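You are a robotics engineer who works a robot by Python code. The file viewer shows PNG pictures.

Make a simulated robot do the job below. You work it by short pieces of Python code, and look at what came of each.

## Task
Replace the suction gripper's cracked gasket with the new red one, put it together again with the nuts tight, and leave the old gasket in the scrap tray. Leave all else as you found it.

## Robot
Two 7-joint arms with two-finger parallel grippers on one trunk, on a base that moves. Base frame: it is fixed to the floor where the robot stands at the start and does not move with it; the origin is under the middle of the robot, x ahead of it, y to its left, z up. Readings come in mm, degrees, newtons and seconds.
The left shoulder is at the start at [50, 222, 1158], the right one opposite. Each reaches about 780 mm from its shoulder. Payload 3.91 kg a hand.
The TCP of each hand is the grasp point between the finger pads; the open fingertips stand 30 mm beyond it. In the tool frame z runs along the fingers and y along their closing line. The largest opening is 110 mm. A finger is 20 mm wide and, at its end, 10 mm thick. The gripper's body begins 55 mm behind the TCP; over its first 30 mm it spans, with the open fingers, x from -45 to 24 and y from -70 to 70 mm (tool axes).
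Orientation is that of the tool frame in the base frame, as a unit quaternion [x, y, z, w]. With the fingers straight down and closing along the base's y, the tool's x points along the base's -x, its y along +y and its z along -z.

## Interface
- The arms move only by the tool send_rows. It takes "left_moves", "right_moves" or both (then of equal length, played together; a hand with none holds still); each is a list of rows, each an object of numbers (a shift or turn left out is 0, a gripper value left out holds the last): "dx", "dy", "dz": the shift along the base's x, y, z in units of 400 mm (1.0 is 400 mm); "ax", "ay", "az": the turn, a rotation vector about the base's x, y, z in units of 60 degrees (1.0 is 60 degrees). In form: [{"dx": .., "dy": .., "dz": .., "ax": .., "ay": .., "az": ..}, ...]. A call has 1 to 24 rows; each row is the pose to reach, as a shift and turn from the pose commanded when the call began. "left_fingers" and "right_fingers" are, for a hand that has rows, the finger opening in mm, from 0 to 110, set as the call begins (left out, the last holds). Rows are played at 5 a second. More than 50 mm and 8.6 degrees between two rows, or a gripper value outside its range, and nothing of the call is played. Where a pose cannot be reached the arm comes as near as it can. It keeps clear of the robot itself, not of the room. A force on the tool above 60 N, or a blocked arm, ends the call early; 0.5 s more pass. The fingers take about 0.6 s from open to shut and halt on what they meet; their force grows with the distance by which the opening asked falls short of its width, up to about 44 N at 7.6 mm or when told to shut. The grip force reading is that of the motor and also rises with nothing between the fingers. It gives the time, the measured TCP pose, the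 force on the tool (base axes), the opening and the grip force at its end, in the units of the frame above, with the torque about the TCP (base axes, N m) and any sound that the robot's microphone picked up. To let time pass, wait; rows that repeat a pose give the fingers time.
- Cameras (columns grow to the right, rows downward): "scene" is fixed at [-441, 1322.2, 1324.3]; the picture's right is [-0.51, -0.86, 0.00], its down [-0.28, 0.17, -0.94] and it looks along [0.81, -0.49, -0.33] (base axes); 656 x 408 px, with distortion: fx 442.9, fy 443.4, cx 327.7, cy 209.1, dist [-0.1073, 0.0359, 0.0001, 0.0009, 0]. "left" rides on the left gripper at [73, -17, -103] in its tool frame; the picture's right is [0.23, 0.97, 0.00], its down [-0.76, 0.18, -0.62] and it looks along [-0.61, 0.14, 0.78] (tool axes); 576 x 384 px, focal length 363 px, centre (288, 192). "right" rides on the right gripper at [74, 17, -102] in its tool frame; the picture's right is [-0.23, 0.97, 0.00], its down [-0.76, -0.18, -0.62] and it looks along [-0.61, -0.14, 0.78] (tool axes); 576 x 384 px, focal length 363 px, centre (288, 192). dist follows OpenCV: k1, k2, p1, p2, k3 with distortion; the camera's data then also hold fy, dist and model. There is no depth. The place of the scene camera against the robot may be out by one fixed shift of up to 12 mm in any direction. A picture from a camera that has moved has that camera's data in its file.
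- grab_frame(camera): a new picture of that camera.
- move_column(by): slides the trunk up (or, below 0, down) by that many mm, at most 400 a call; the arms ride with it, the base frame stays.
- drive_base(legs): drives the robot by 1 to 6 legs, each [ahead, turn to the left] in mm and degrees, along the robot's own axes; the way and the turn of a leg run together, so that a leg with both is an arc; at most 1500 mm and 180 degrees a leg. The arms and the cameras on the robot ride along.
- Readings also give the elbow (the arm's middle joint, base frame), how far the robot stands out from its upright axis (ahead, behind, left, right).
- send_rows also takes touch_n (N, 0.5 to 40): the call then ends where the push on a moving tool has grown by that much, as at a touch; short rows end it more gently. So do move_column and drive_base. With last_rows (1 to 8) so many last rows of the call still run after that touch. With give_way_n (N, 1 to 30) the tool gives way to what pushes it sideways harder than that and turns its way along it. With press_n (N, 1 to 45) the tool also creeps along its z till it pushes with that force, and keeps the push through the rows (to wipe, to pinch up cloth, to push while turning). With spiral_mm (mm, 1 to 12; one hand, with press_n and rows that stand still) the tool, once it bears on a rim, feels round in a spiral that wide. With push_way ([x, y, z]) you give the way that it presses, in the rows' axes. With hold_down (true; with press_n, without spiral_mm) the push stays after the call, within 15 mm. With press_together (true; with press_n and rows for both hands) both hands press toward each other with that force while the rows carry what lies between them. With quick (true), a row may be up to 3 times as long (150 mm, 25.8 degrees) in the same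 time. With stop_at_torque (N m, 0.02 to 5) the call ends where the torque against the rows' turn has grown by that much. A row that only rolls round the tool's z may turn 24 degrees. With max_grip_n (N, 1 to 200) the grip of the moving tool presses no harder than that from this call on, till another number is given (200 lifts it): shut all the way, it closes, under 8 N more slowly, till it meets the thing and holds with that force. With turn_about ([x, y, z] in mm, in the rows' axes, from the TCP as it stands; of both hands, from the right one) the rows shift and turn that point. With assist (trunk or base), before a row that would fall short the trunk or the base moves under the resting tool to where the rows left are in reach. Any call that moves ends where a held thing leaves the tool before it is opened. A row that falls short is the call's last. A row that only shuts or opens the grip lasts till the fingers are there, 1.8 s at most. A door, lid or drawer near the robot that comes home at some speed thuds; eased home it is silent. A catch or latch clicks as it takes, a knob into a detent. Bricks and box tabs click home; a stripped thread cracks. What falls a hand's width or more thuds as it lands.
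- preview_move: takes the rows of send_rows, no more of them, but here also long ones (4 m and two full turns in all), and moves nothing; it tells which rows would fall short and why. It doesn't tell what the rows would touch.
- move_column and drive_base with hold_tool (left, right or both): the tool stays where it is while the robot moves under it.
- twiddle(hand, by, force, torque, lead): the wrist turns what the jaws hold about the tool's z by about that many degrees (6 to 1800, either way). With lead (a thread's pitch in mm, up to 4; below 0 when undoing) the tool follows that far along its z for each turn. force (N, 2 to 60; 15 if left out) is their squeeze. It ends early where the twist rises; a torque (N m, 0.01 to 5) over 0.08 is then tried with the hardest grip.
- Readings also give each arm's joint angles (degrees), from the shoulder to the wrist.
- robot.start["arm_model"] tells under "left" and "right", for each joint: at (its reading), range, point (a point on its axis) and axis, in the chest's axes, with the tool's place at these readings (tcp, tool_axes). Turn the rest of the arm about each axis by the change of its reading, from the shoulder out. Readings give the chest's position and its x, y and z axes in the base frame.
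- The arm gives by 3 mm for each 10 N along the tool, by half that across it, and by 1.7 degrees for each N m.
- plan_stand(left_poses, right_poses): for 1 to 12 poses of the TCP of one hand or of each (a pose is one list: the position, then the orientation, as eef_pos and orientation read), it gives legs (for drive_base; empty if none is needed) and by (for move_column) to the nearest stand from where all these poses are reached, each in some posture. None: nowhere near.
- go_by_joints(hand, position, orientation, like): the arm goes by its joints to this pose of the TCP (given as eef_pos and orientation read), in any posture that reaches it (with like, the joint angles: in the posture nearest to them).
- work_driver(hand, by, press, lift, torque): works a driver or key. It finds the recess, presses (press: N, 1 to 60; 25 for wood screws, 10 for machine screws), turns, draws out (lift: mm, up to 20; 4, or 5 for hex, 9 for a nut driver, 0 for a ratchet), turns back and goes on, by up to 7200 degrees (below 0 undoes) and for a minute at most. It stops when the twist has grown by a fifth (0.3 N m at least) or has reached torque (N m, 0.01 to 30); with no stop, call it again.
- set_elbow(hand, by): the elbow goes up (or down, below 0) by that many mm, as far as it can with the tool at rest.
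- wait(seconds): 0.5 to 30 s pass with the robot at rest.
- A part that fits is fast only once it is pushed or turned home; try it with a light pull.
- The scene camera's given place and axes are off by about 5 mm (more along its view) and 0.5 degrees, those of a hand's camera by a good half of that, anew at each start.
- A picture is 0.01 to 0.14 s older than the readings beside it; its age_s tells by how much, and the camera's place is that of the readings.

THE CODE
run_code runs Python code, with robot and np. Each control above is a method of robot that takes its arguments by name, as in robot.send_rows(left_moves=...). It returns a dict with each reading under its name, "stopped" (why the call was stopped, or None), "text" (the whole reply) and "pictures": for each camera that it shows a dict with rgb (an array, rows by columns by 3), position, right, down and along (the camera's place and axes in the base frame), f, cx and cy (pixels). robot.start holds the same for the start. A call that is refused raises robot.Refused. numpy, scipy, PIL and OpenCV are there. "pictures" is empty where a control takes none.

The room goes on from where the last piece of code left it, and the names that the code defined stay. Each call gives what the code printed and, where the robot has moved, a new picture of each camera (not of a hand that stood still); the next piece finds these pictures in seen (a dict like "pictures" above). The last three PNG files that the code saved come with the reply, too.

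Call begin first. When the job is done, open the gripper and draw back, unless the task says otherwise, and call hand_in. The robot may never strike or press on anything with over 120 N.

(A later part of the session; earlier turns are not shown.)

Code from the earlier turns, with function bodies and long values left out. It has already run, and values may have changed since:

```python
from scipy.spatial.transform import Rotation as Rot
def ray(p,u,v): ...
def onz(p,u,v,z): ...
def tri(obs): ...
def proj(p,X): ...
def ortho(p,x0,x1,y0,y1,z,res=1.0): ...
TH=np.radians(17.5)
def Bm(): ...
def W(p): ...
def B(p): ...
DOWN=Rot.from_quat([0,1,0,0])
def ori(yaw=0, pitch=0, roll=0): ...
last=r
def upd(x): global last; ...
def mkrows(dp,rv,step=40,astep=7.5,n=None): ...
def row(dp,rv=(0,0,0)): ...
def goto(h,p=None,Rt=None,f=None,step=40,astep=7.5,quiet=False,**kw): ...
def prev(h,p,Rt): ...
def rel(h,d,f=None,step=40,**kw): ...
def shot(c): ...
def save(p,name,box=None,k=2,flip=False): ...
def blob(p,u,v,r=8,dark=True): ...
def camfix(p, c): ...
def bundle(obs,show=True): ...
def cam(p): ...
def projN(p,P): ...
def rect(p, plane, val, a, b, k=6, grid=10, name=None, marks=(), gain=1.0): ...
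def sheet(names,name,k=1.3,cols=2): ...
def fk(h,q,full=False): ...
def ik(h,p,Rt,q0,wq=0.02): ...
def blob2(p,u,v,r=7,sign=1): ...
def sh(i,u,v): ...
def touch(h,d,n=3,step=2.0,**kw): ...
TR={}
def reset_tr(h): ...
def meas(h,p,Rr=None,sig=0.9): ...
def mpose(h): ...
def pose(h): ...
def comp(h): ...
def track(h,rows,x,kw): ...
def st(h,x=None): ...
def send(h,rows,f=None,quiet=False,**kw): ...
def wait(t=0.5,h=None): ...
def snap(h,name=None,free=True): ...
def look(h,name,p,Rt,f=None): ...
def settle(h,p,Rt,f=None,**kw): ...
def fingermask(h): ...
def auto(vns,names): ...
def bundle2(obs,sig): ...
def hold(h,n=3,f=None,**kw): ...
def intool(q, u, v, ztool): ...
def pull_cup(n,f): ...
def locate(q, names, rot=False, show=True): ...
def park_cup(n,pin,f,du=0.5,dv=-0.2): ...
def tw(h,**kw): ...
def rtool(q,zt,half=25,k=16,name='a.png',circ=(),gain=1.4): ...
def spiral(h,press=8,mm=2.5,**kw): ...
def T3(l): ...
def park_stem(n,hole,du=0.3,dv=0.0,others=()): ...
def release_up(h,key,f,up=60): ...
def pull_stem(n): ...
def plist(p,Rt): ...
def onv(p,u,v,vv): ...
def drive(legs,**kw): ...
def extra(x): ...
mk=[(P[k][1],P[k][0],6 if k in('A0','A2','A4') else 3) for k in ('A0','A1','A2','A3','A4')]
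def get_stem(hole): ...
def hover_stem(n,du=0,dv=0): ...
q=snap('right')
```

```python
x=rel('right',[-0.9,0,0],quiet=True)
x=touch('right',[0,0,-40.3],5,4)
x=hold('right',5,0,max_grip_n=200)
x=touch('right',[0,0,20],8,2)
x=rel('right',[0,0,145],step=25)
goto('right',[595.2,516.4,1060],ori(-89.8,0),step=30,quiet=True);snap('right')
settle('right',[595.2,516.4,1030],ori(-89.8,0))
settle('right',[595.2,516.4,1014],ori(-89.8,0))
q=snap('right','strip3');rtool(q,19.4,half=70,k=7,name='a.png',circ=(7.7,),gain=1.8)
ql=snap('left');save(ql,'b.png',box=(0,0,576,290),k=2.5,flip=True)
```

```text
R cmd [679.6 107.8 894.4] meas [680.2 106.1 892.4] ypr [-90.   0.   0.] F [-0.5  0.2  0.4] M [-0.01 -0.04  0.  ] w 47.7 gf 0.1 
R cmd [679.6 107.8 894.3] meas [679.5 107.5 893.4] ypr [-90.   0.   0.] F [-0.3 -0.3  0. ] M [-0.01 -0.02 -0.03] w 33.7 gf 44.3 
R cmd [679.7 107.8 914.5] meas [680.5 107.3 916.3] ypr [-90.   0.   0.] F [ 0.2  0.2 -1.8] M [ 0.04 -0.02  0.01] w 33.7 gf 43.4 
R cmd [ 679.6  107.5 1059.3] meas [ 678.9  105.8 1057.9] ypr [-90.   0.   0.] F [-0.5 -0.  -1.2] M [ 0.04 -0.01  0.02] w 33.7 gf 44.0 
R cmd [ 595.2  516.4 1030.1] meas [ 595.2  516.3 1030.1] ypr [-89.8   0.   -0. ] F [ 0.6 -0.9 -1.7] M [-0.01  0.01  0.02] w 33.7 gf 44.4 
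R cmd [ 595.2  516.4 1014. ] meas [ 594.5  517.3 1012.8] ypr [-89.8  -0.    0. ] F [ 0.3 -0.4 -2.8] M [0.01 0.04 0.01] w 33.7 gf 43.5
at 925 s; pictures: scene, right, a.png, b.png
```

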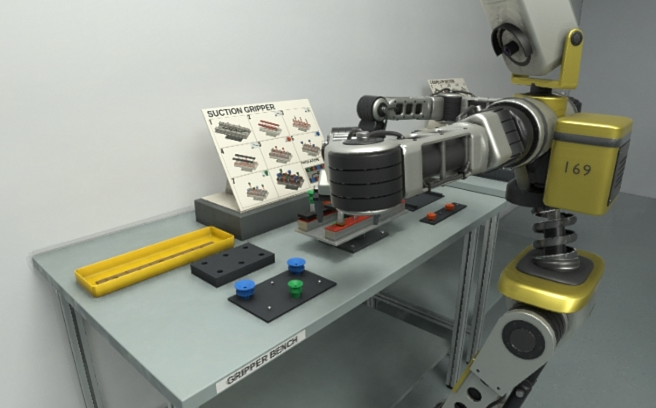

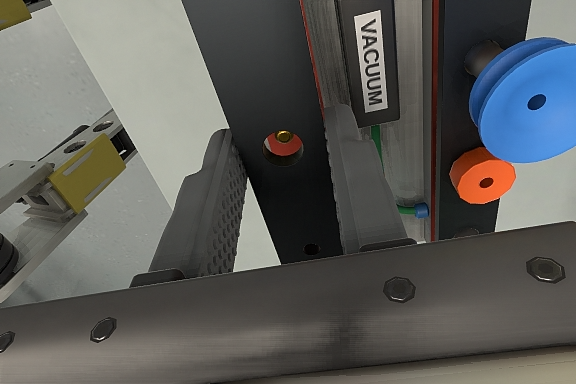

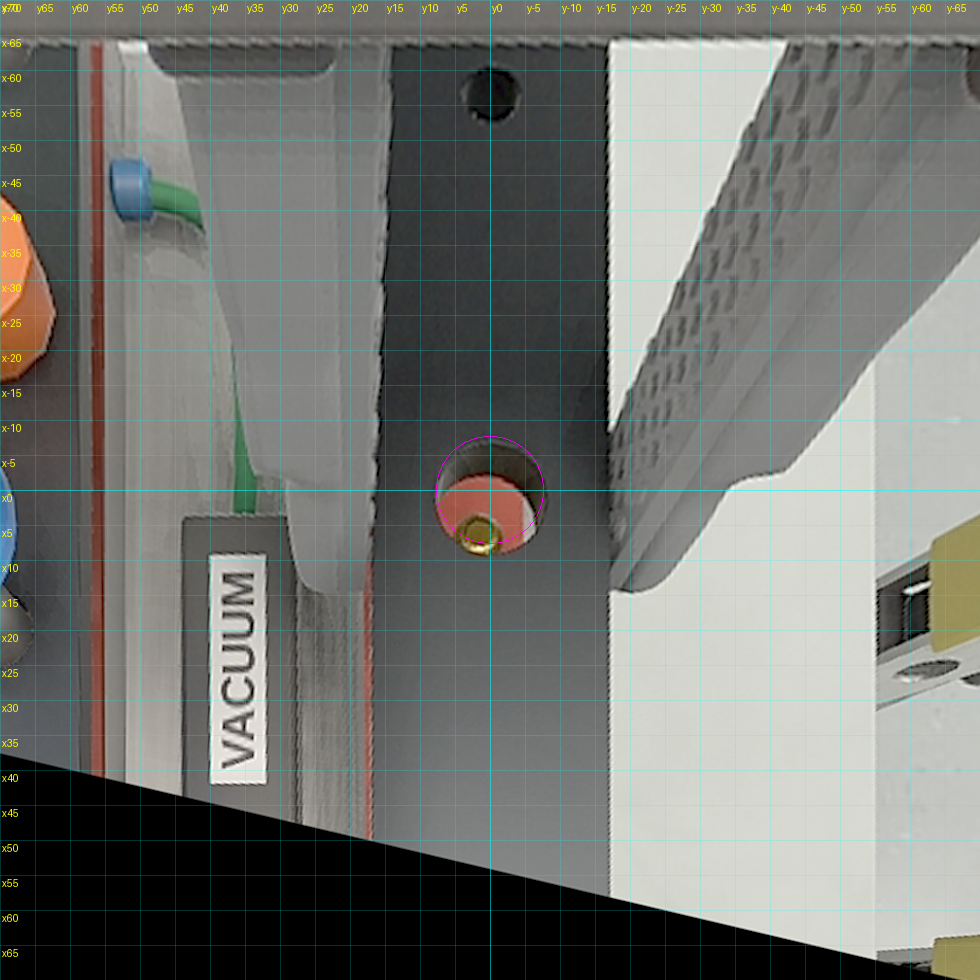

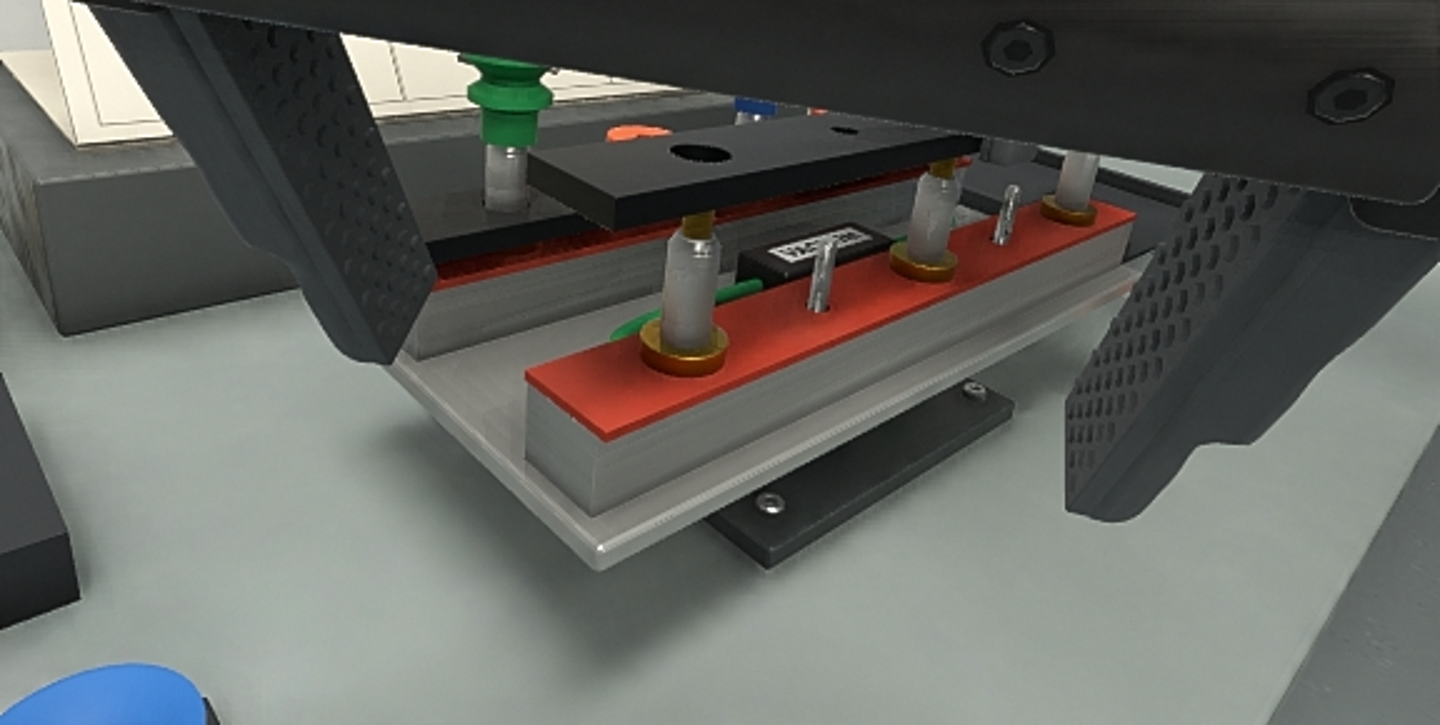

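```python
x=rel('right',[0,-0.8,0],quiet=True)
x=touch('right',[0,0,-12.5],3,1.0);wait(0.5)
q=snap('right');rtool(q,19.4,half=25,k=16,name='a.png',circ=(7.7,),gain=1.8)
ql=snap('left');rect(ql,'z',982,(560,680),(570,620),k=12,grid=5,name='b.png',gain=1.8)
```

```text
R cmd [ 595.3  515.4 1001.5] meas [ 596.   514.3 1001.5] ypr [-89.8   0.   -0. ] F [-0.2 -0.  -1.4] M [-0.01  0.    0.02] w 33.7 gf 44.1
at 929 s; pictures: scene, right, a.png, b.png
```

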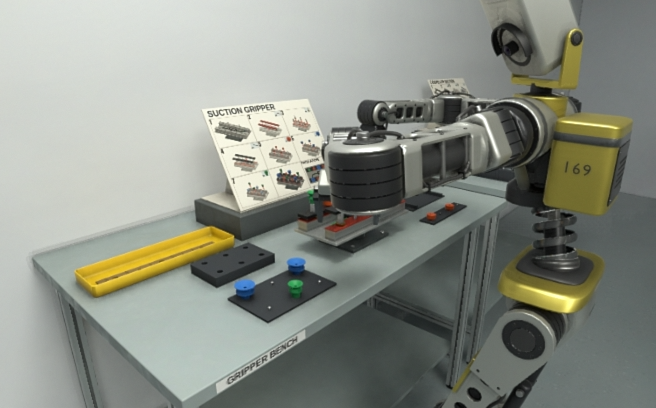

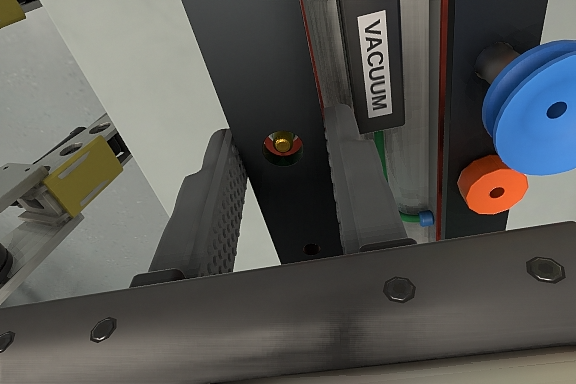

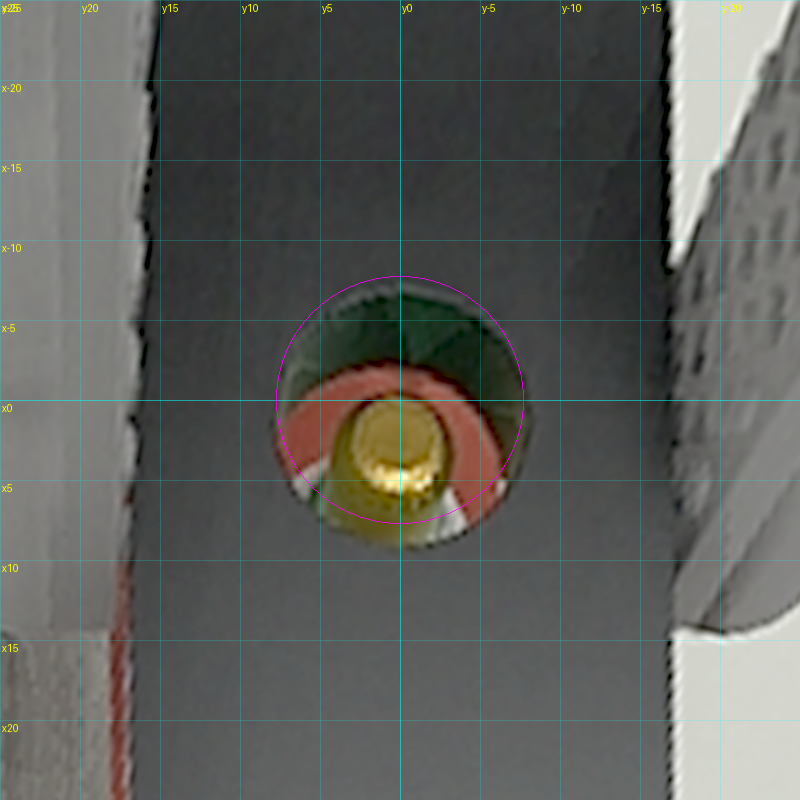

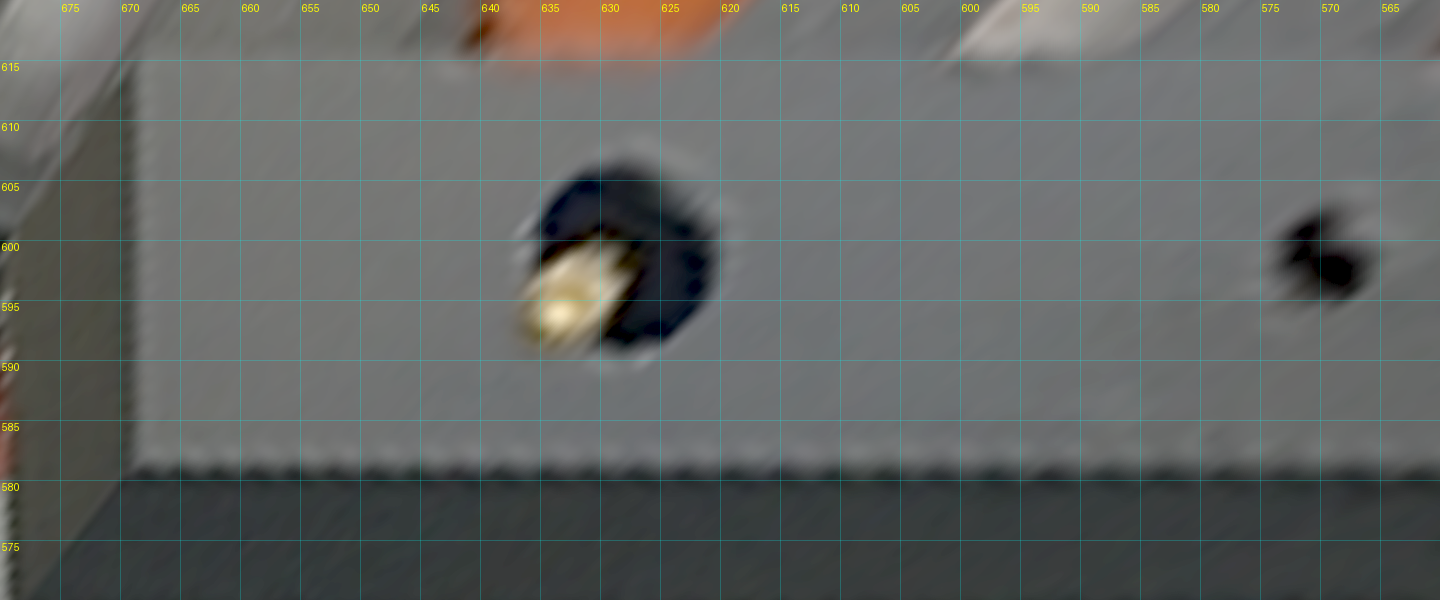

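```python
x=rel('right',[0.1,0.5,0],quiet=True)
x=touch('right',[0,0,-20],4,1.0)
if not x['stopped']: x=touch('right',[0,0,-16],5,1.0)
wait(0.5,'right')
q=snap('right');rtool(q,19.4,half=70,k=7,name='a.png',circ=(7.7,),gain=1.8)
ql=snap('left');save(ql,'b.png',box=(0,0,576,290),k=2.5,flip=True)
```

```text
R cmd [595.4 515.7 981.7] meas [595.3 514.7 982.9] ypr [-89.8   0.   -0. ] F [ 0.1 -0.7 -1. ] M [-0.    0.03 -0.03] w 33.7 gf 44.3 
R cmd [595.4 515.6 968.5] meas [595.3 515.  968.5] ypr [-89.8   0.   -0. ] F [ 0.8 -0.  -1.5] M [-0.02 -0.03  0.  ] w 33.7 gf 43.5 STOP: stopped in row 16 (right hand): the force on the tool changed by as much as was asked; the commanded pose now 
R cmd [595.4 515.6 968.5] meas [595.4 515.2 968.6] ypr [-89.8   0.   -0. ] F [-1.4  0.  -1.9] M [-0.   -0.01  0.01] w 33.7 gf 44.4
at 938 s; pictures: scene, right, a.png, b.png
```

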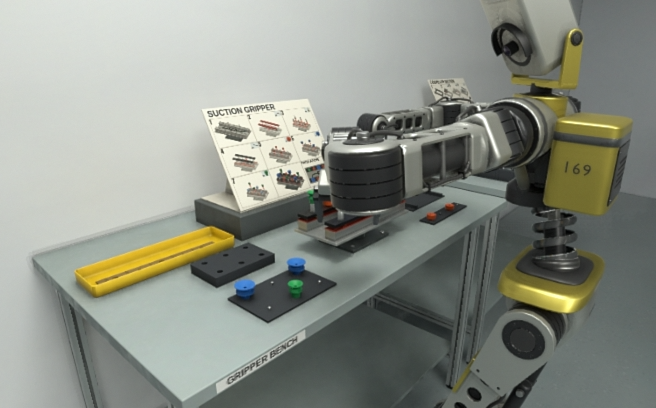

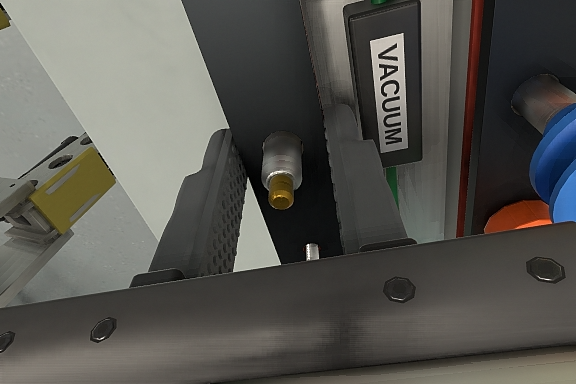

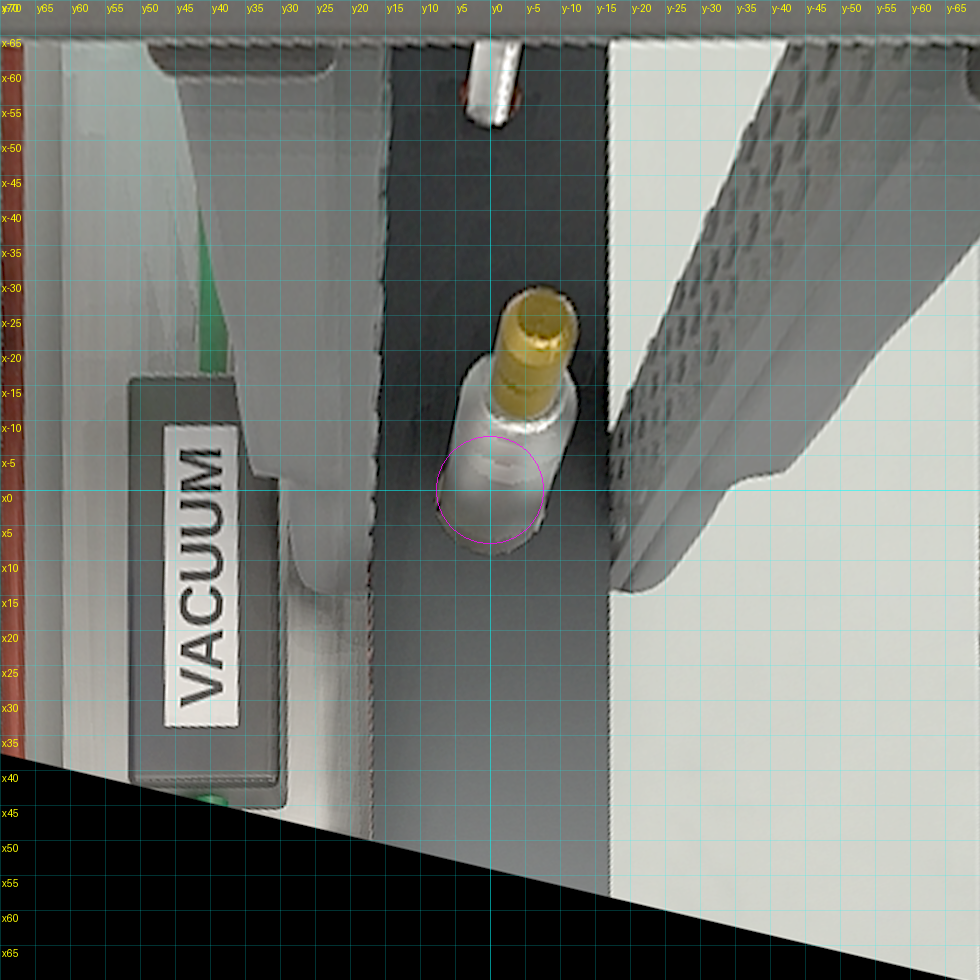

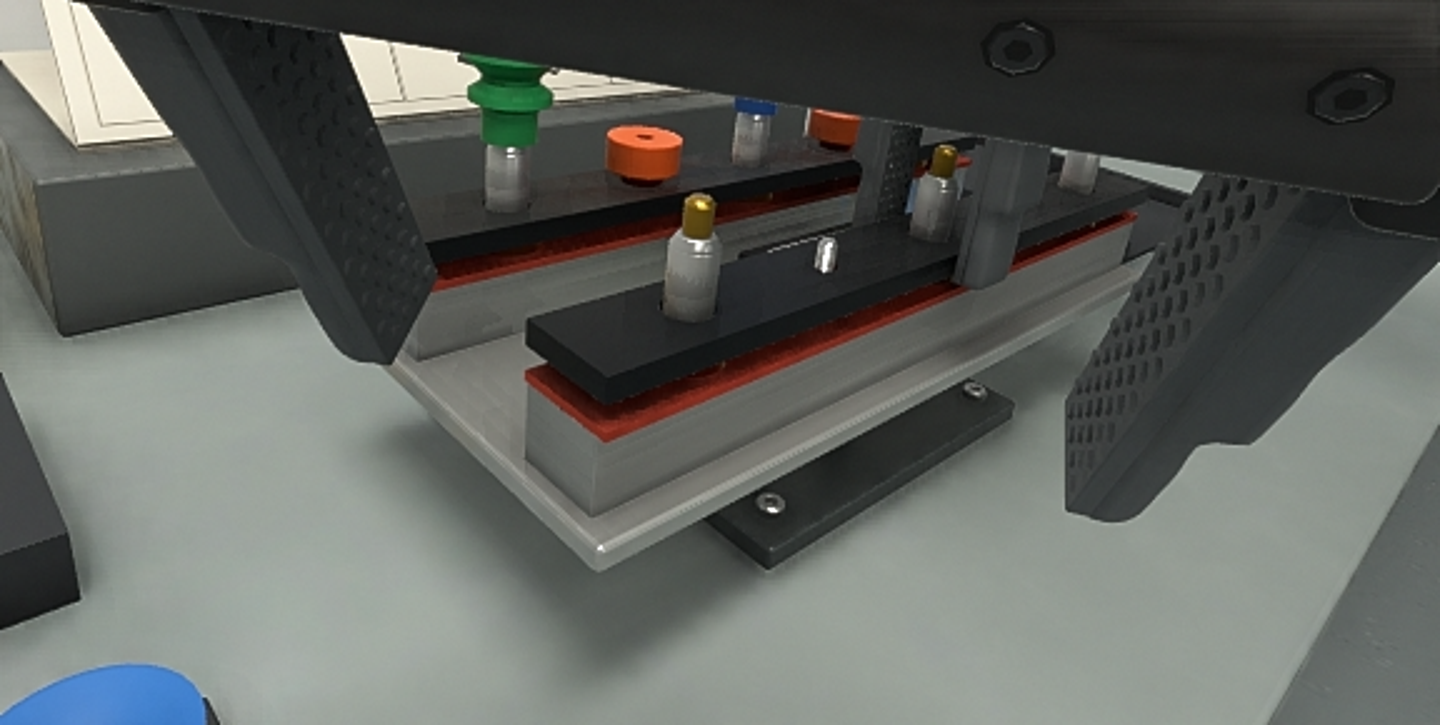

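```python
x=rel('right',[0,0,-0.5],quiet=True)
x=hold('right',3,48)
x=touch('right',[0,0,45],5,3)
x=rel('right',[0,0,45],step=20,quiet=True)
goto('right',[560,300,1060],ori(-30,0),f=44,quiet=True)
goto('right',[551,256.3,980],ori(0,0),quiet=True);snap('right')
settle('right',[551,256.3,930],ori(0,0))
q=snap('right');rtool(q,B(q['tcp'])[2]-872.5,circ=(3,14),name='a.png')
```

```text
R cmd [595.4 515.5 967.8] meas [595.1 513.8 967.4] ypr [-89.9   0.   -0. ] F [-0.9 -0.2 -0.1] M [ 0.03 -0.02 -0.02] w 47.9 gf 0.1 
R cmd [ 595.5  515.4 1012.8] meas [ 596.9  515.  1012.7] ypr [-89.9   0.   -0. ] F [-0.4 -0.8 -0.4] M [ 0.02 -0.03  0.02] w 47.9 gf 0.0 
R cmd [551.1 256.2 930.1] meas [552.  255.5 930.5] ypr [0. 0. 0.] F [ 0.8  0.6 -0.7] M [0.01 0.01 0.01] w 44.0 gf 0.1
at 948 s; pictures: scene, right, a.png
```

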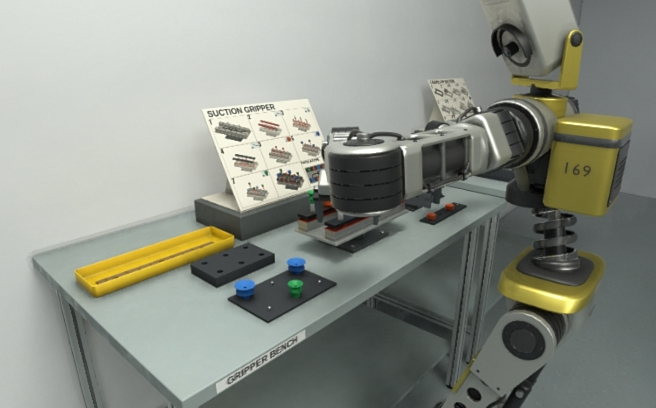

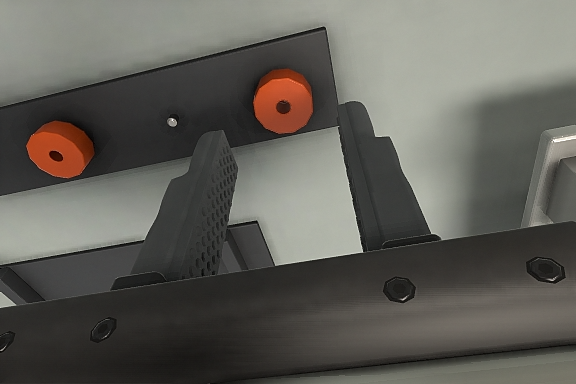

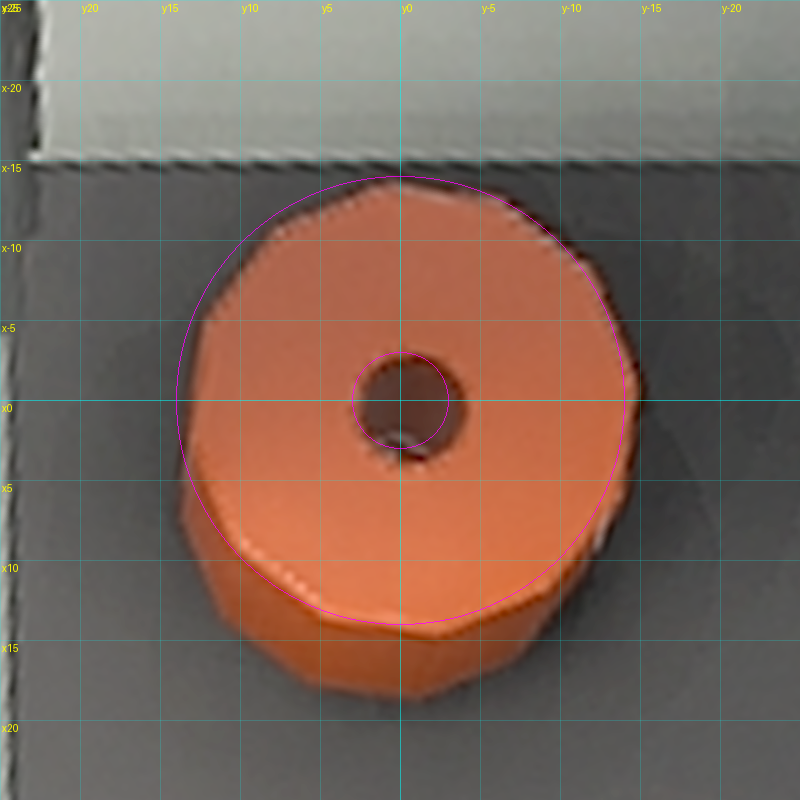

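```python
x=rel('right',[-0.4,-0.7,0],quiet=True)
x=touch('right',[0,0,-40],5,4)
x=hold('right',5,0,max_grip_n=25)
x=touch('right',[0,0,20],6,2)
x=rel('right',[0,0,140],step=30,quiet=True)
goto('right',[595.4,458.8,1050],ori(30,0),quiet=True);snap('right')
settle('right',[595.4,458.8,1025],ori(30,0))
q=snap('right');a=rtool(q,17.5,circ=(3,14),name='a.png')
b=rtool(q,B(q['tcp'])[2]-959.8,circ=(3,),name='b.png')
```

```text
R cmd [550.7 255.6 890. ] meas [551.2 256.  889. ] ypr [0.1 0.  0.1] F [-0.8  0.2 -0.2] M [ 0.03 -0.01  0.  ] w 44.0 gf 0.1 
R cmd [550.7 255.6 890. ] meas [551.2 256.1 888.9] ypr [0.1 0.  0.1] F [-0.5  0.3  0.2] M [0.01 0.04 0.02] w 25.4 gf 22.2 
R cmd [550.6 255.6 909.9] meas [549.5 256.4 909.2] ypr [0.1 0.  0.1] F [ 0.3 -0.4  0.1] M [-0.02  0.01  0.02] w 25.4 gf 21.7 
R cmd [ 595.4  458.8 1025. ] meas [ 595.8  458.8 1025.3] ypr [30. -0.  0.] F [ 1.   0.2 -0.5] M [0.03 0.02 0.02] w 25.4 gf 22.7
at 961 s; pictures: scene, right, a.png, b.png
```

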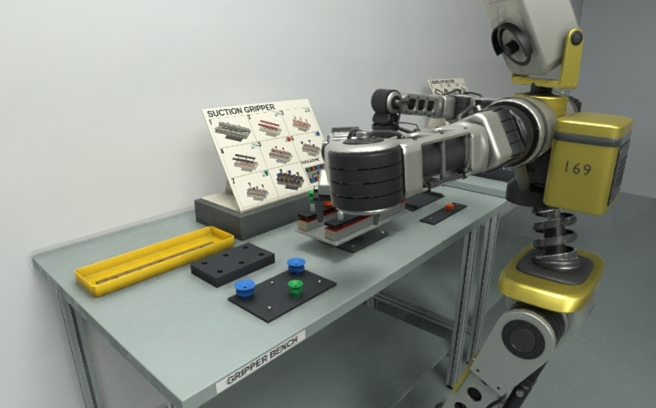

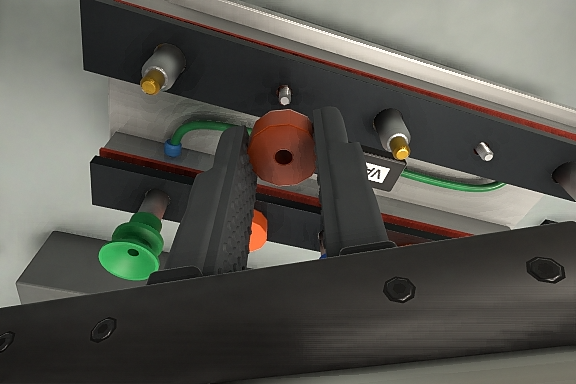

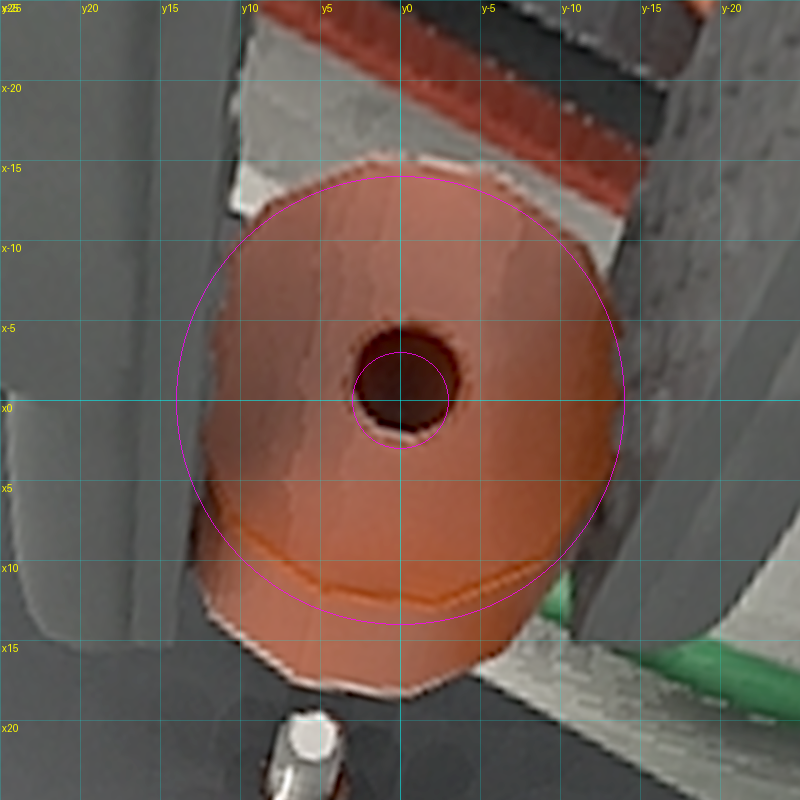

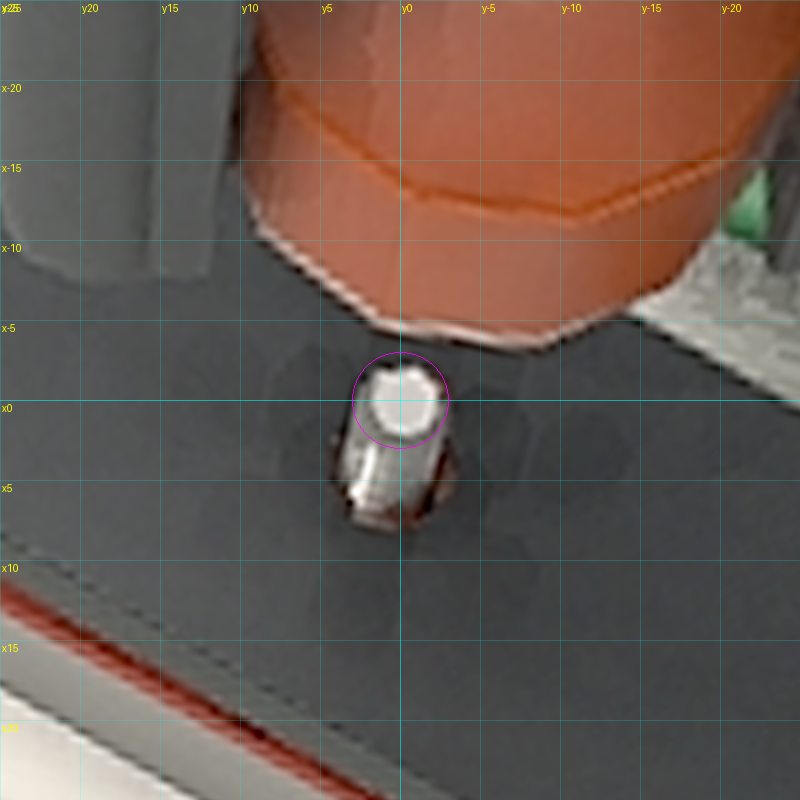

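```python
def toolshift(h,dx,dy): return send(h,[row(TR[h]['R'].apply([dx,dy,0]))],quiet=True)
toolshift('right',0.3,-0.2)
x=touch('right',[0,0,-25],4,3)
x=touch('right',[0,0,-18],4,0.8)
wait(0.5,'right')
ql=snap('left');save(ql,'b.png',box=(100,140,340,260),k=6,flip=True)
```

```text
R cmd [595.3 458.4 999.9] meas [595.5 458.4 998.6] ypr [30.  0.  0.] F [-0.2 -0.5  0. ] M [ 0.04 -0.02 -0.01] w 25.4 gf 21.9 
R cmd [595.3 458.5 986.7] meas [594.9 459.8 986.7] ypr [30. -0.  0.] F [-1.3  1.9 -0.1] M [0.04 0.06 0.01] w 25.4 gf 22.2 STOP: stopped in row 18 (right hand): the force on the tool changed by as much as was asked; the commanded pose now 
R cmd [595.3 458.5 986.7] meas [594.9 459.8 986.7] ypr [30. -0.  0.] F [-2.1  3.2  0.6] M [0.04 0.03 0.01] w 25.4 gf 22.0
at 968 s; pictures: scene, right, b.png
```

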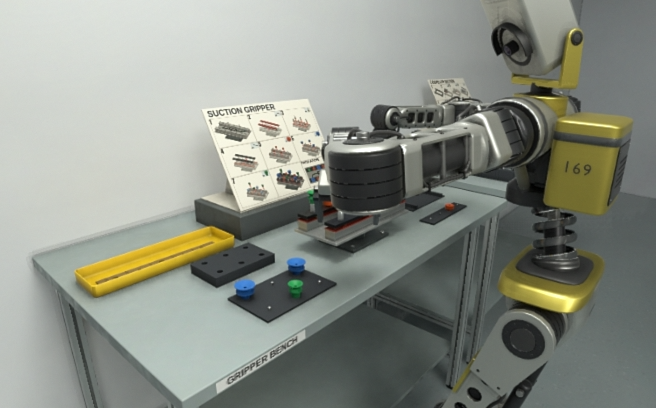

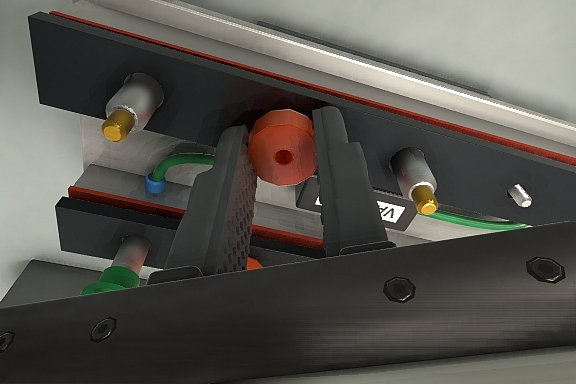

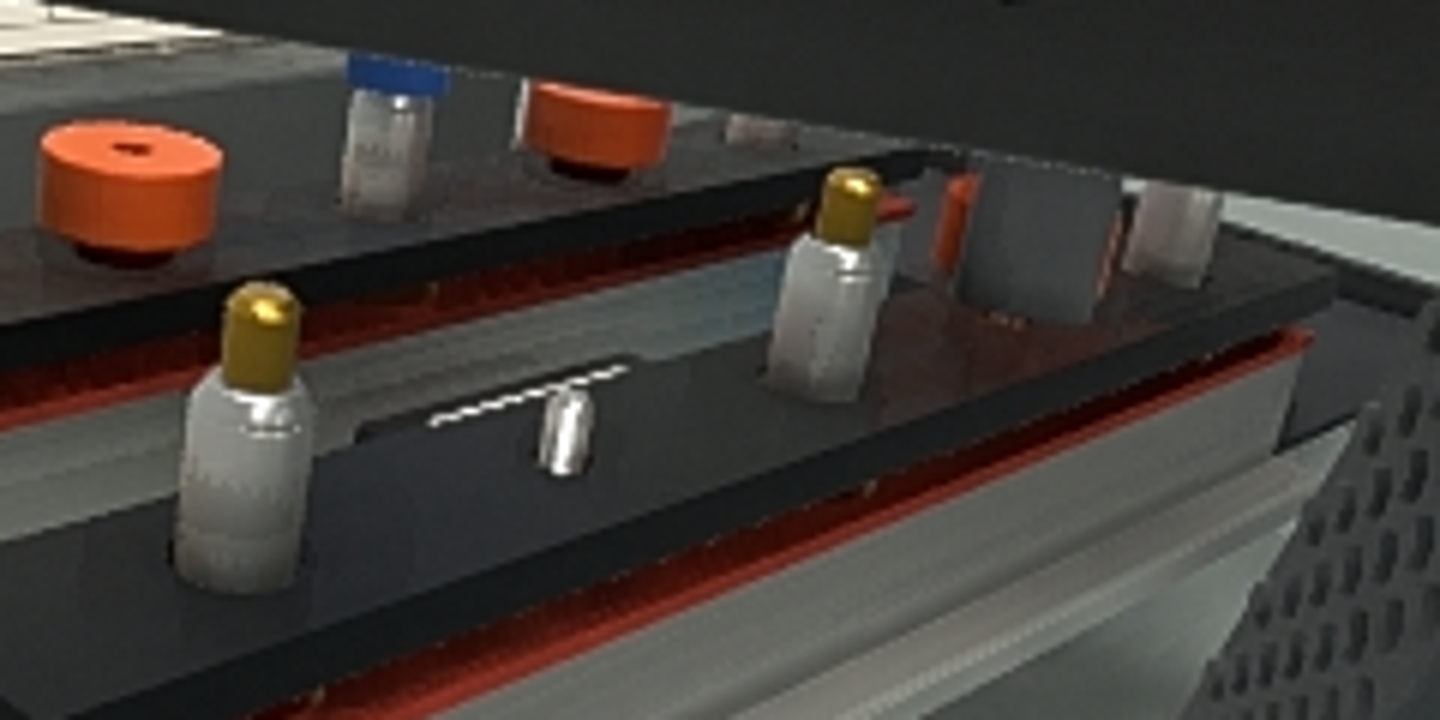

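```python
x=rel('right',[-0.3,0.5,0]);x=rel('right',[0,0,-1.0])
ms=[]
for i in range(10):
    x=send('right',[row([0,0,-15/360*1.0],[0,0,np.radians(-15)])],quiet=True)
    ms.append((x['right_moment'][2],x['right_contact_force'][2]))
print(ms);st('right')
x=rel('right',[0,0,2.5]);wait(0.5,'right');x=rel('right',[0,0,-1.6])
```

```text
R cmd [595.  459.  986.7] meas [594.9 459.8 986.7] ypr [30. -0.  0.] F [-1.9  3.4  0.7] M [ 0.01 -0.    0.  ] w 25.4 gf 22.0 
R cmd [595.  459.  985.7] meas [594.9 459.8 986.7] ypr [30. -0.  0.] F [-1.5  2.3  2. ] M [0.03 0.06 0.  ] w 25.4 gf 22.0 
[(0.03, 1.3), (0.02, 3.1), (0.04, 3.0), (0.02, 0.2), (0.04, 2.6), (0.01, 1.9), (0.05, 3.3), (0.02, 0.2), (0.03, 2.0), (0.03, 4.2)]
R cmd [595.  459.  985.3] meas [595.  460.  986.3] ypr [-120.   -0.    0.] F [0.9 0.  4.2] M [-0.01  0.03  0.03] w 25.4 gf 22.2 
R cmd [595.  459.  987.8] meas [595.  460.  986.3] ypr [-120.   -0.    0.] F [-1.9 -1.1 -1.8] M [ 0.06 -0.1  -0.02] w 25.4 gf 22.0 
R cmd [595.  459.  987.8] meas [595.  460.  986.3] ypr [-120.   -0.    0.] F [-1.8 -1.1 -1.7] M [-0.01  0.   -0.01] w 25.4 gf 22.2 
R cmd [595.  459.  986.2] meas [595.  460.  986.3] ypr [-120.   -0.    0.] F [-0.3 -0.1  0.3] M [-0.01  0.03 -0.03] w 25.4 gf 22.5
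at 976 s; pictures: scene, right
```

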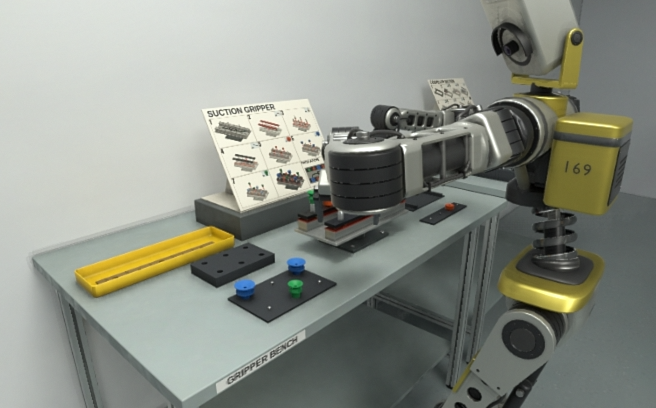

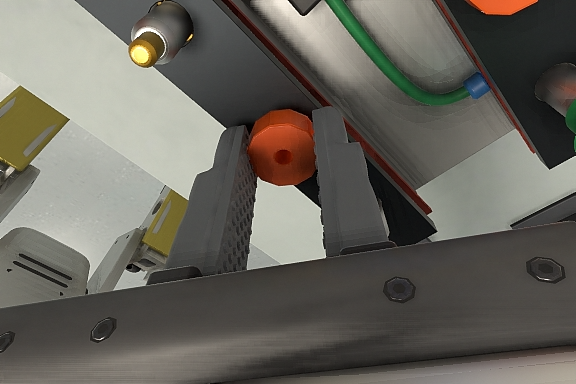

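```python
x=hold('right',2,36,quiet=True)
goto('right',None,ori(30,0),astep=8,quiet=True)
x=tw('right',by=1500,lead=1.0,force=15)
q=snap('right');a=rtool(q,16,circ=(3,14),name='a.png')
```

```text
R cmd [595.8 459.1 980.7] meas [595.9 459.2 980.7] ypr [99.2  0.1 -0. ] F [-1.7  0.  -0.3] M [-0.02 -0.   -0.02] w 42.0 gf 0.2 
   >> fingers rolled: 1190.0 | strokes: 7
None
at 1040 s; pictures: scene, right, a.png
```

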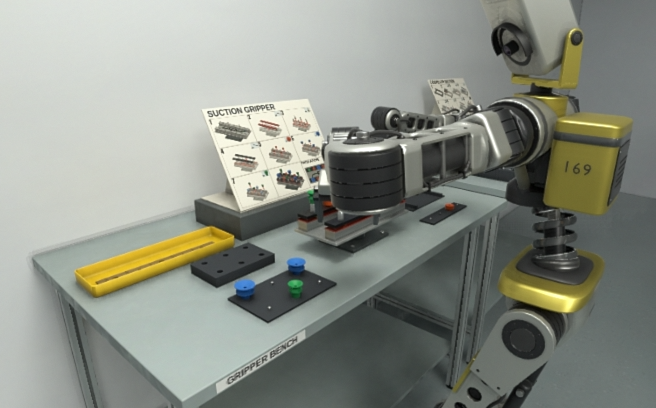

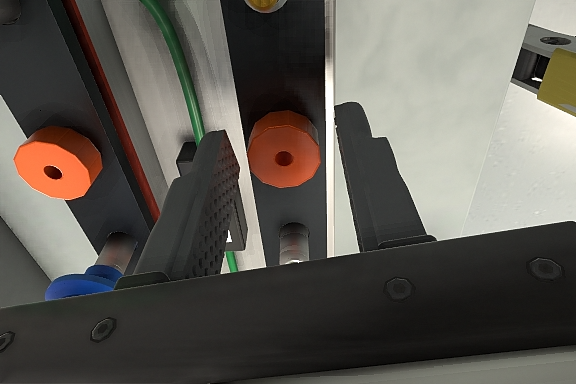

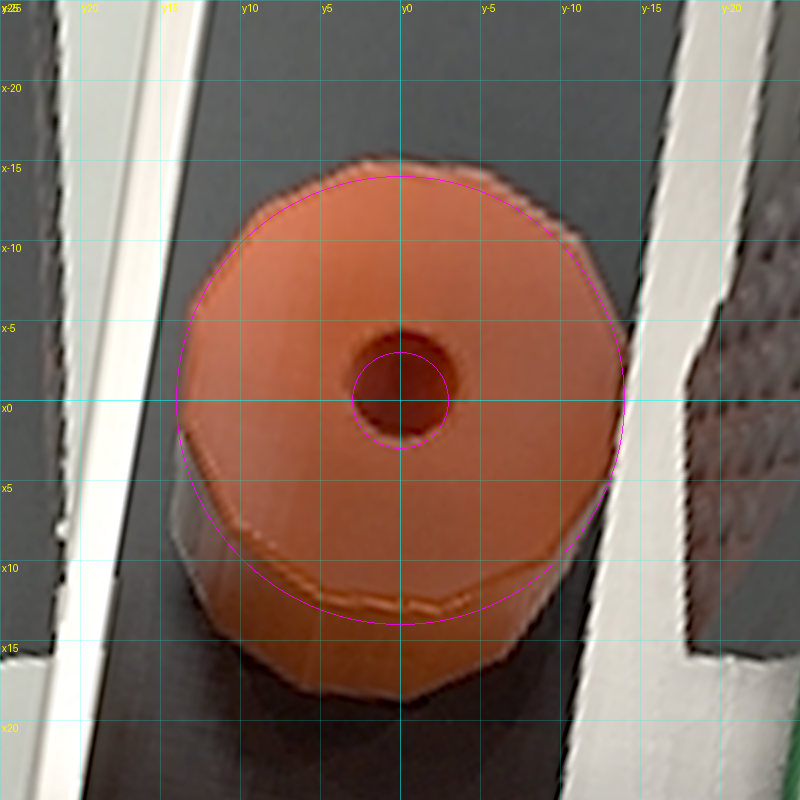

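```python
print(last['right_joint angles'])
x=touch('right',[0,0,40],5,4)
goto('right',[595,440,1060],ori(60,0),quiet=True)
goto('right',[560,300,1060],ori(0,0),f=44,quiet=True)
goto('right',[551.3,136,980],ori(0,0),quiet=True);snap('right')
settle('right',[551.3,136,930],ori(0,0))
q=snap('right');rtool(q,B(q['tcp'])[2]-872.8,circ=(3,14),name='a.png')
```

```text
[75.6, 16.1, -77.5, 96.8, -102.9, 99.3, 159.2]
R cmd [ 595.5  458.9 1021.6] meas [ 593.9  458.4 1022. ] ypr [99.1  0.3 -0.1] F [0.4 0.2 0.3] M [-0.    0.03 -0.02] w 42.0 gf 0.0 
   !! track jump right [ 15.8  -0.1 -13.8]
   !! rot jump [ 3.2  2.6 17.8]
   >> right hand out of reach, approached as far as the arm can: row 1 (row 1: joint 6, 7 at its end (1 is at the shoulder); short by 13.0 mm and 7.0 degrees)
   >> right hand out of reach, approached as far as the arm can: row 1 (row 1: joint 6, 7 at its end (1 is at the shoulder); short by 29.0 mm and 7.0 degrees)
   >> right hand out of reach, approached as far as the arm can: row 1 (row 1: joint 6, 7 at its end (1 is at the shoulder); short by 30.0 mm and 7.0 degrees)
FAR [  34.5 -307.1 -116.4]
R cmd [ 610.8  439.3 1046.4] meas [ 610.8  440.  1046.2] ypr [77.9  3.1  2.8] F [ 0.2 -0.4  0.4] M [0.01 0.01 0.01] w 44.0 gf 0.0
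at 1046 s; pictures: scene, right, a.png
```

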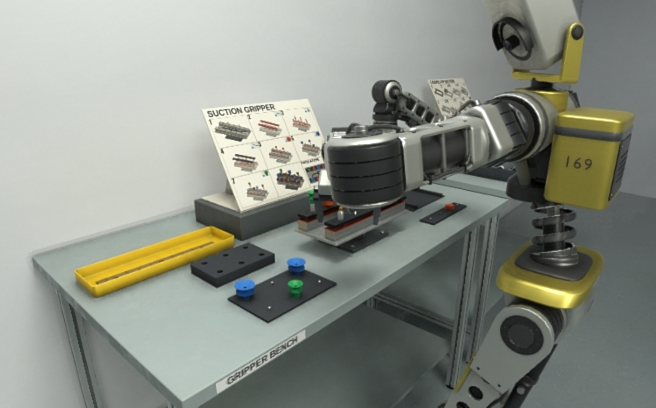

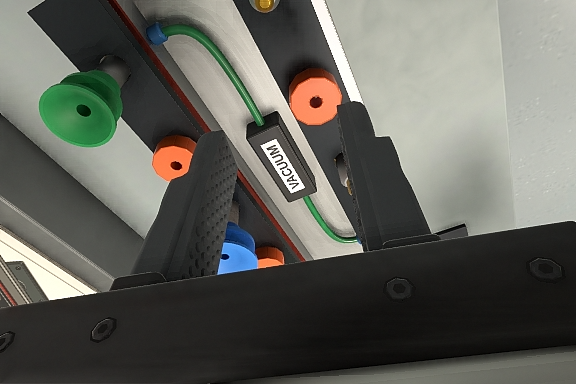

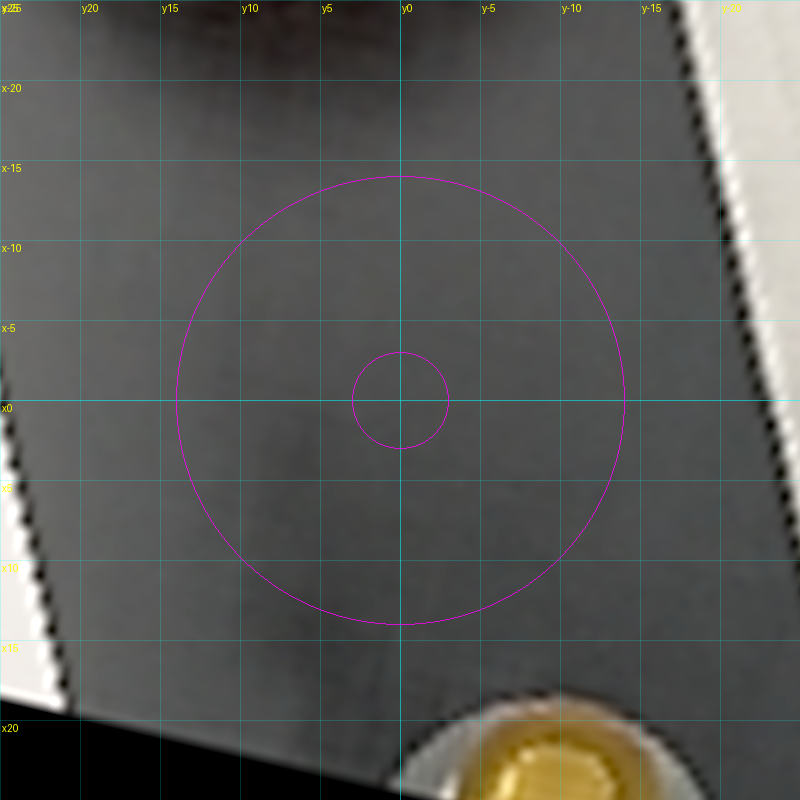

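```python
_goto=goto
def goto(h,*a,**k):
    x=_goto(h,*a,**k)
    if 'out of reach' in x['text'] or x['stopped']: raise RuntimeError('move fell short')
    return x
def unwind(h,p,yaw):
    # turn to yaw by way of the wrist's middle range
    while True:
        j7=last[h+'_joint angles'][6]
        e=(Rot.from_euler('z',-np.degrees(TH),degrees=True)*TR[h]['R']*DOWN.inv()).as_euler('ZYX',degrees=True)[0]
        if h=='right' and j7>20 and e>0: e-=360
        d=yaw-e
        if abs(d)<=100: return goto(h,p,ori(yaw,0),quiet=True,astep=8.2)
        goto(h,p,ori(e+np.sign(d)*90,0),quiet=True,astep=8.2)
unwind('right',[600,430,1065],0);print(last['right_joint angles']);st('right')
goto('right',[560,300,1060],ori(0,0),f=44,quiet=True)
goto('right',[551.3,136,980],ori(0,0),quiet=True);snap('right')
settle('right',[551.3,136,930],ori(0,0))
q=snap('right');rtool(q,B(q['tcp'])[2]-872.8,circ=(3,14),name='a.png')
```

```text
[87.7, 20.8, -77.9, 98.6, -90.3, 101.7, -102.0]
R cmd [ 600.  430. 1065.] meas [ 600.5  430.2 1064.9] ypr [ 0. -0.  0.] F [ 0.4 -0.2 -0.4] M [-0.03 -0.02  0.02] w 44.0 gf 0.2 
R cmd [551.2 136.  930. ] meas [550.8 136.  930.1] ypr [-0. -0. -0.] F [-0.3  0.2 -0.3] M [-0.    0.02  0.01] w 44.0 gf 0.1
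at 1059 s; pictures: scene, right, a.png
```

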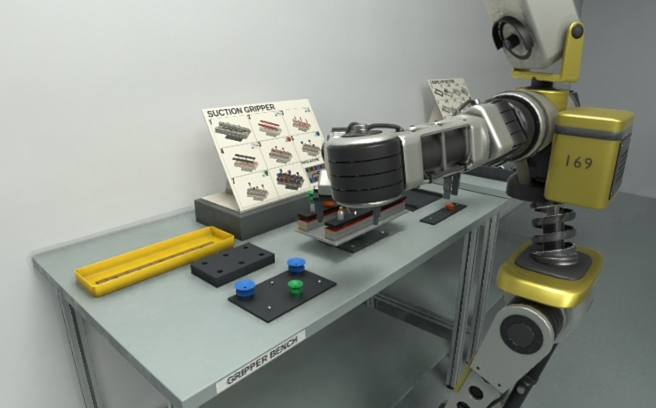

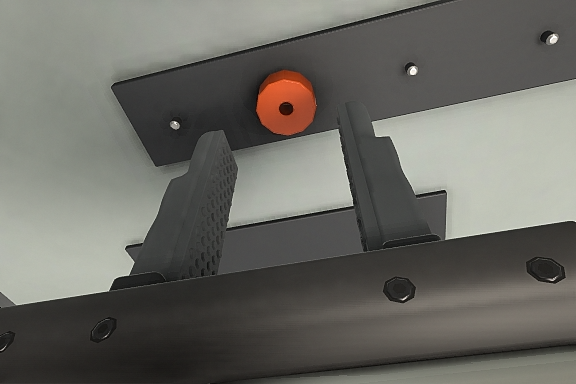

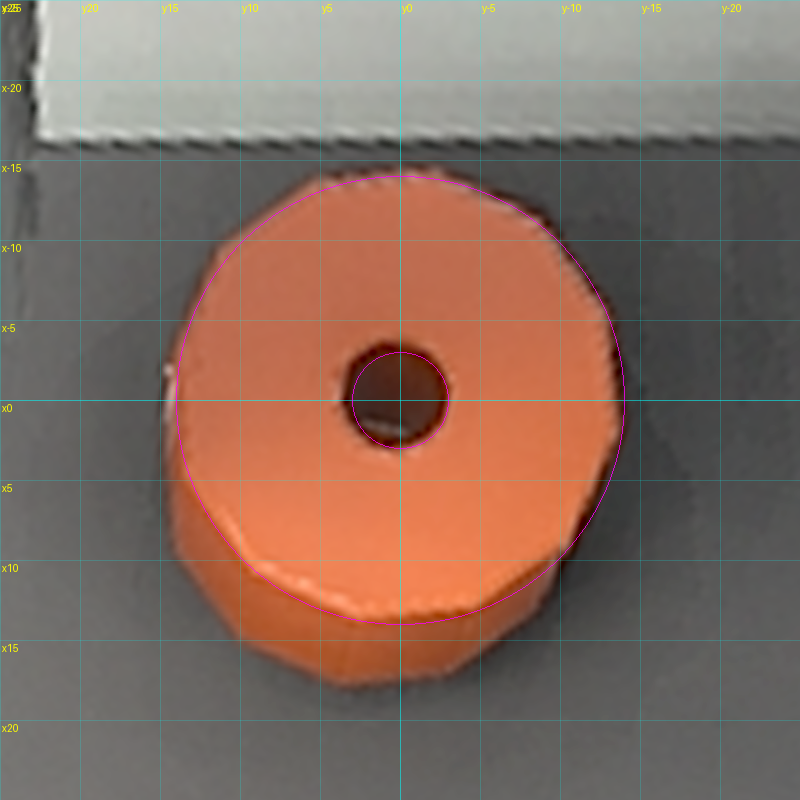

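```python
goto('left',[530,760,1060],ori(-45,15),quiet=True)
goto('left',[600,880,1080],ori(0,0),quiet=True)
x=rel('right',[0.3,0.3,0],quiet=True)
x=touch('right',[0,0,-39],5,4)
x=hold('right',5,0,max_grip_n=25)
x=touch('right',[0,0,20],6,2)
x=rel('right',[0,0,145],step=30,quiet=True)
goto('right',[595.0,574.1,1055],ori(30,0),quiet=True);snap('right')
settle('right',[595.0,574.1,1025],ori(30,0))
q=snap('right');a=rtool(q,17.5,circ=(3,14),name='a.png')
b=rtool(q,B(q['tcp'])[2]-959.8,circ=(3,),name='b.png')
```

```text
R cmd [551.7 136.4 891.2] meas [551.8 136.3 892.2] ypr [-0.1 -0.  -0. ] F [ 0.2 -0.3 -0.3] M [-0.02  0.02  0.01] w 44.0 gf 0.0 
R cmd [551.9 136.4 891.2] meas [553.8 136.7 891.1] ypr [-0.1 -0.  -0. ] F [-0.6 -0.5 -0.5] M [ 0.02 -0.05  0.  ] w 26.6 gf 21.9 
R cmd [552.  136.3 911.1] meas [553.  135.6 910.9] ypr [-0.  -0.  -0.1] F [ 0.3 -0.2 -0.1] M [0.   0.   0.02] w 26.6 gf 21.2 
R cmd [ 594.7  574.4 1024.9] meas [ 592.9  576.  1024.4] ypr [30. -0. -0.] F [-0.5 -0.5  0.6] M [-0.03  0.02 -0.03] w 26.6 gf 21.6
at 1076 s; pictures: scene, right, left, a.png, b.png
```

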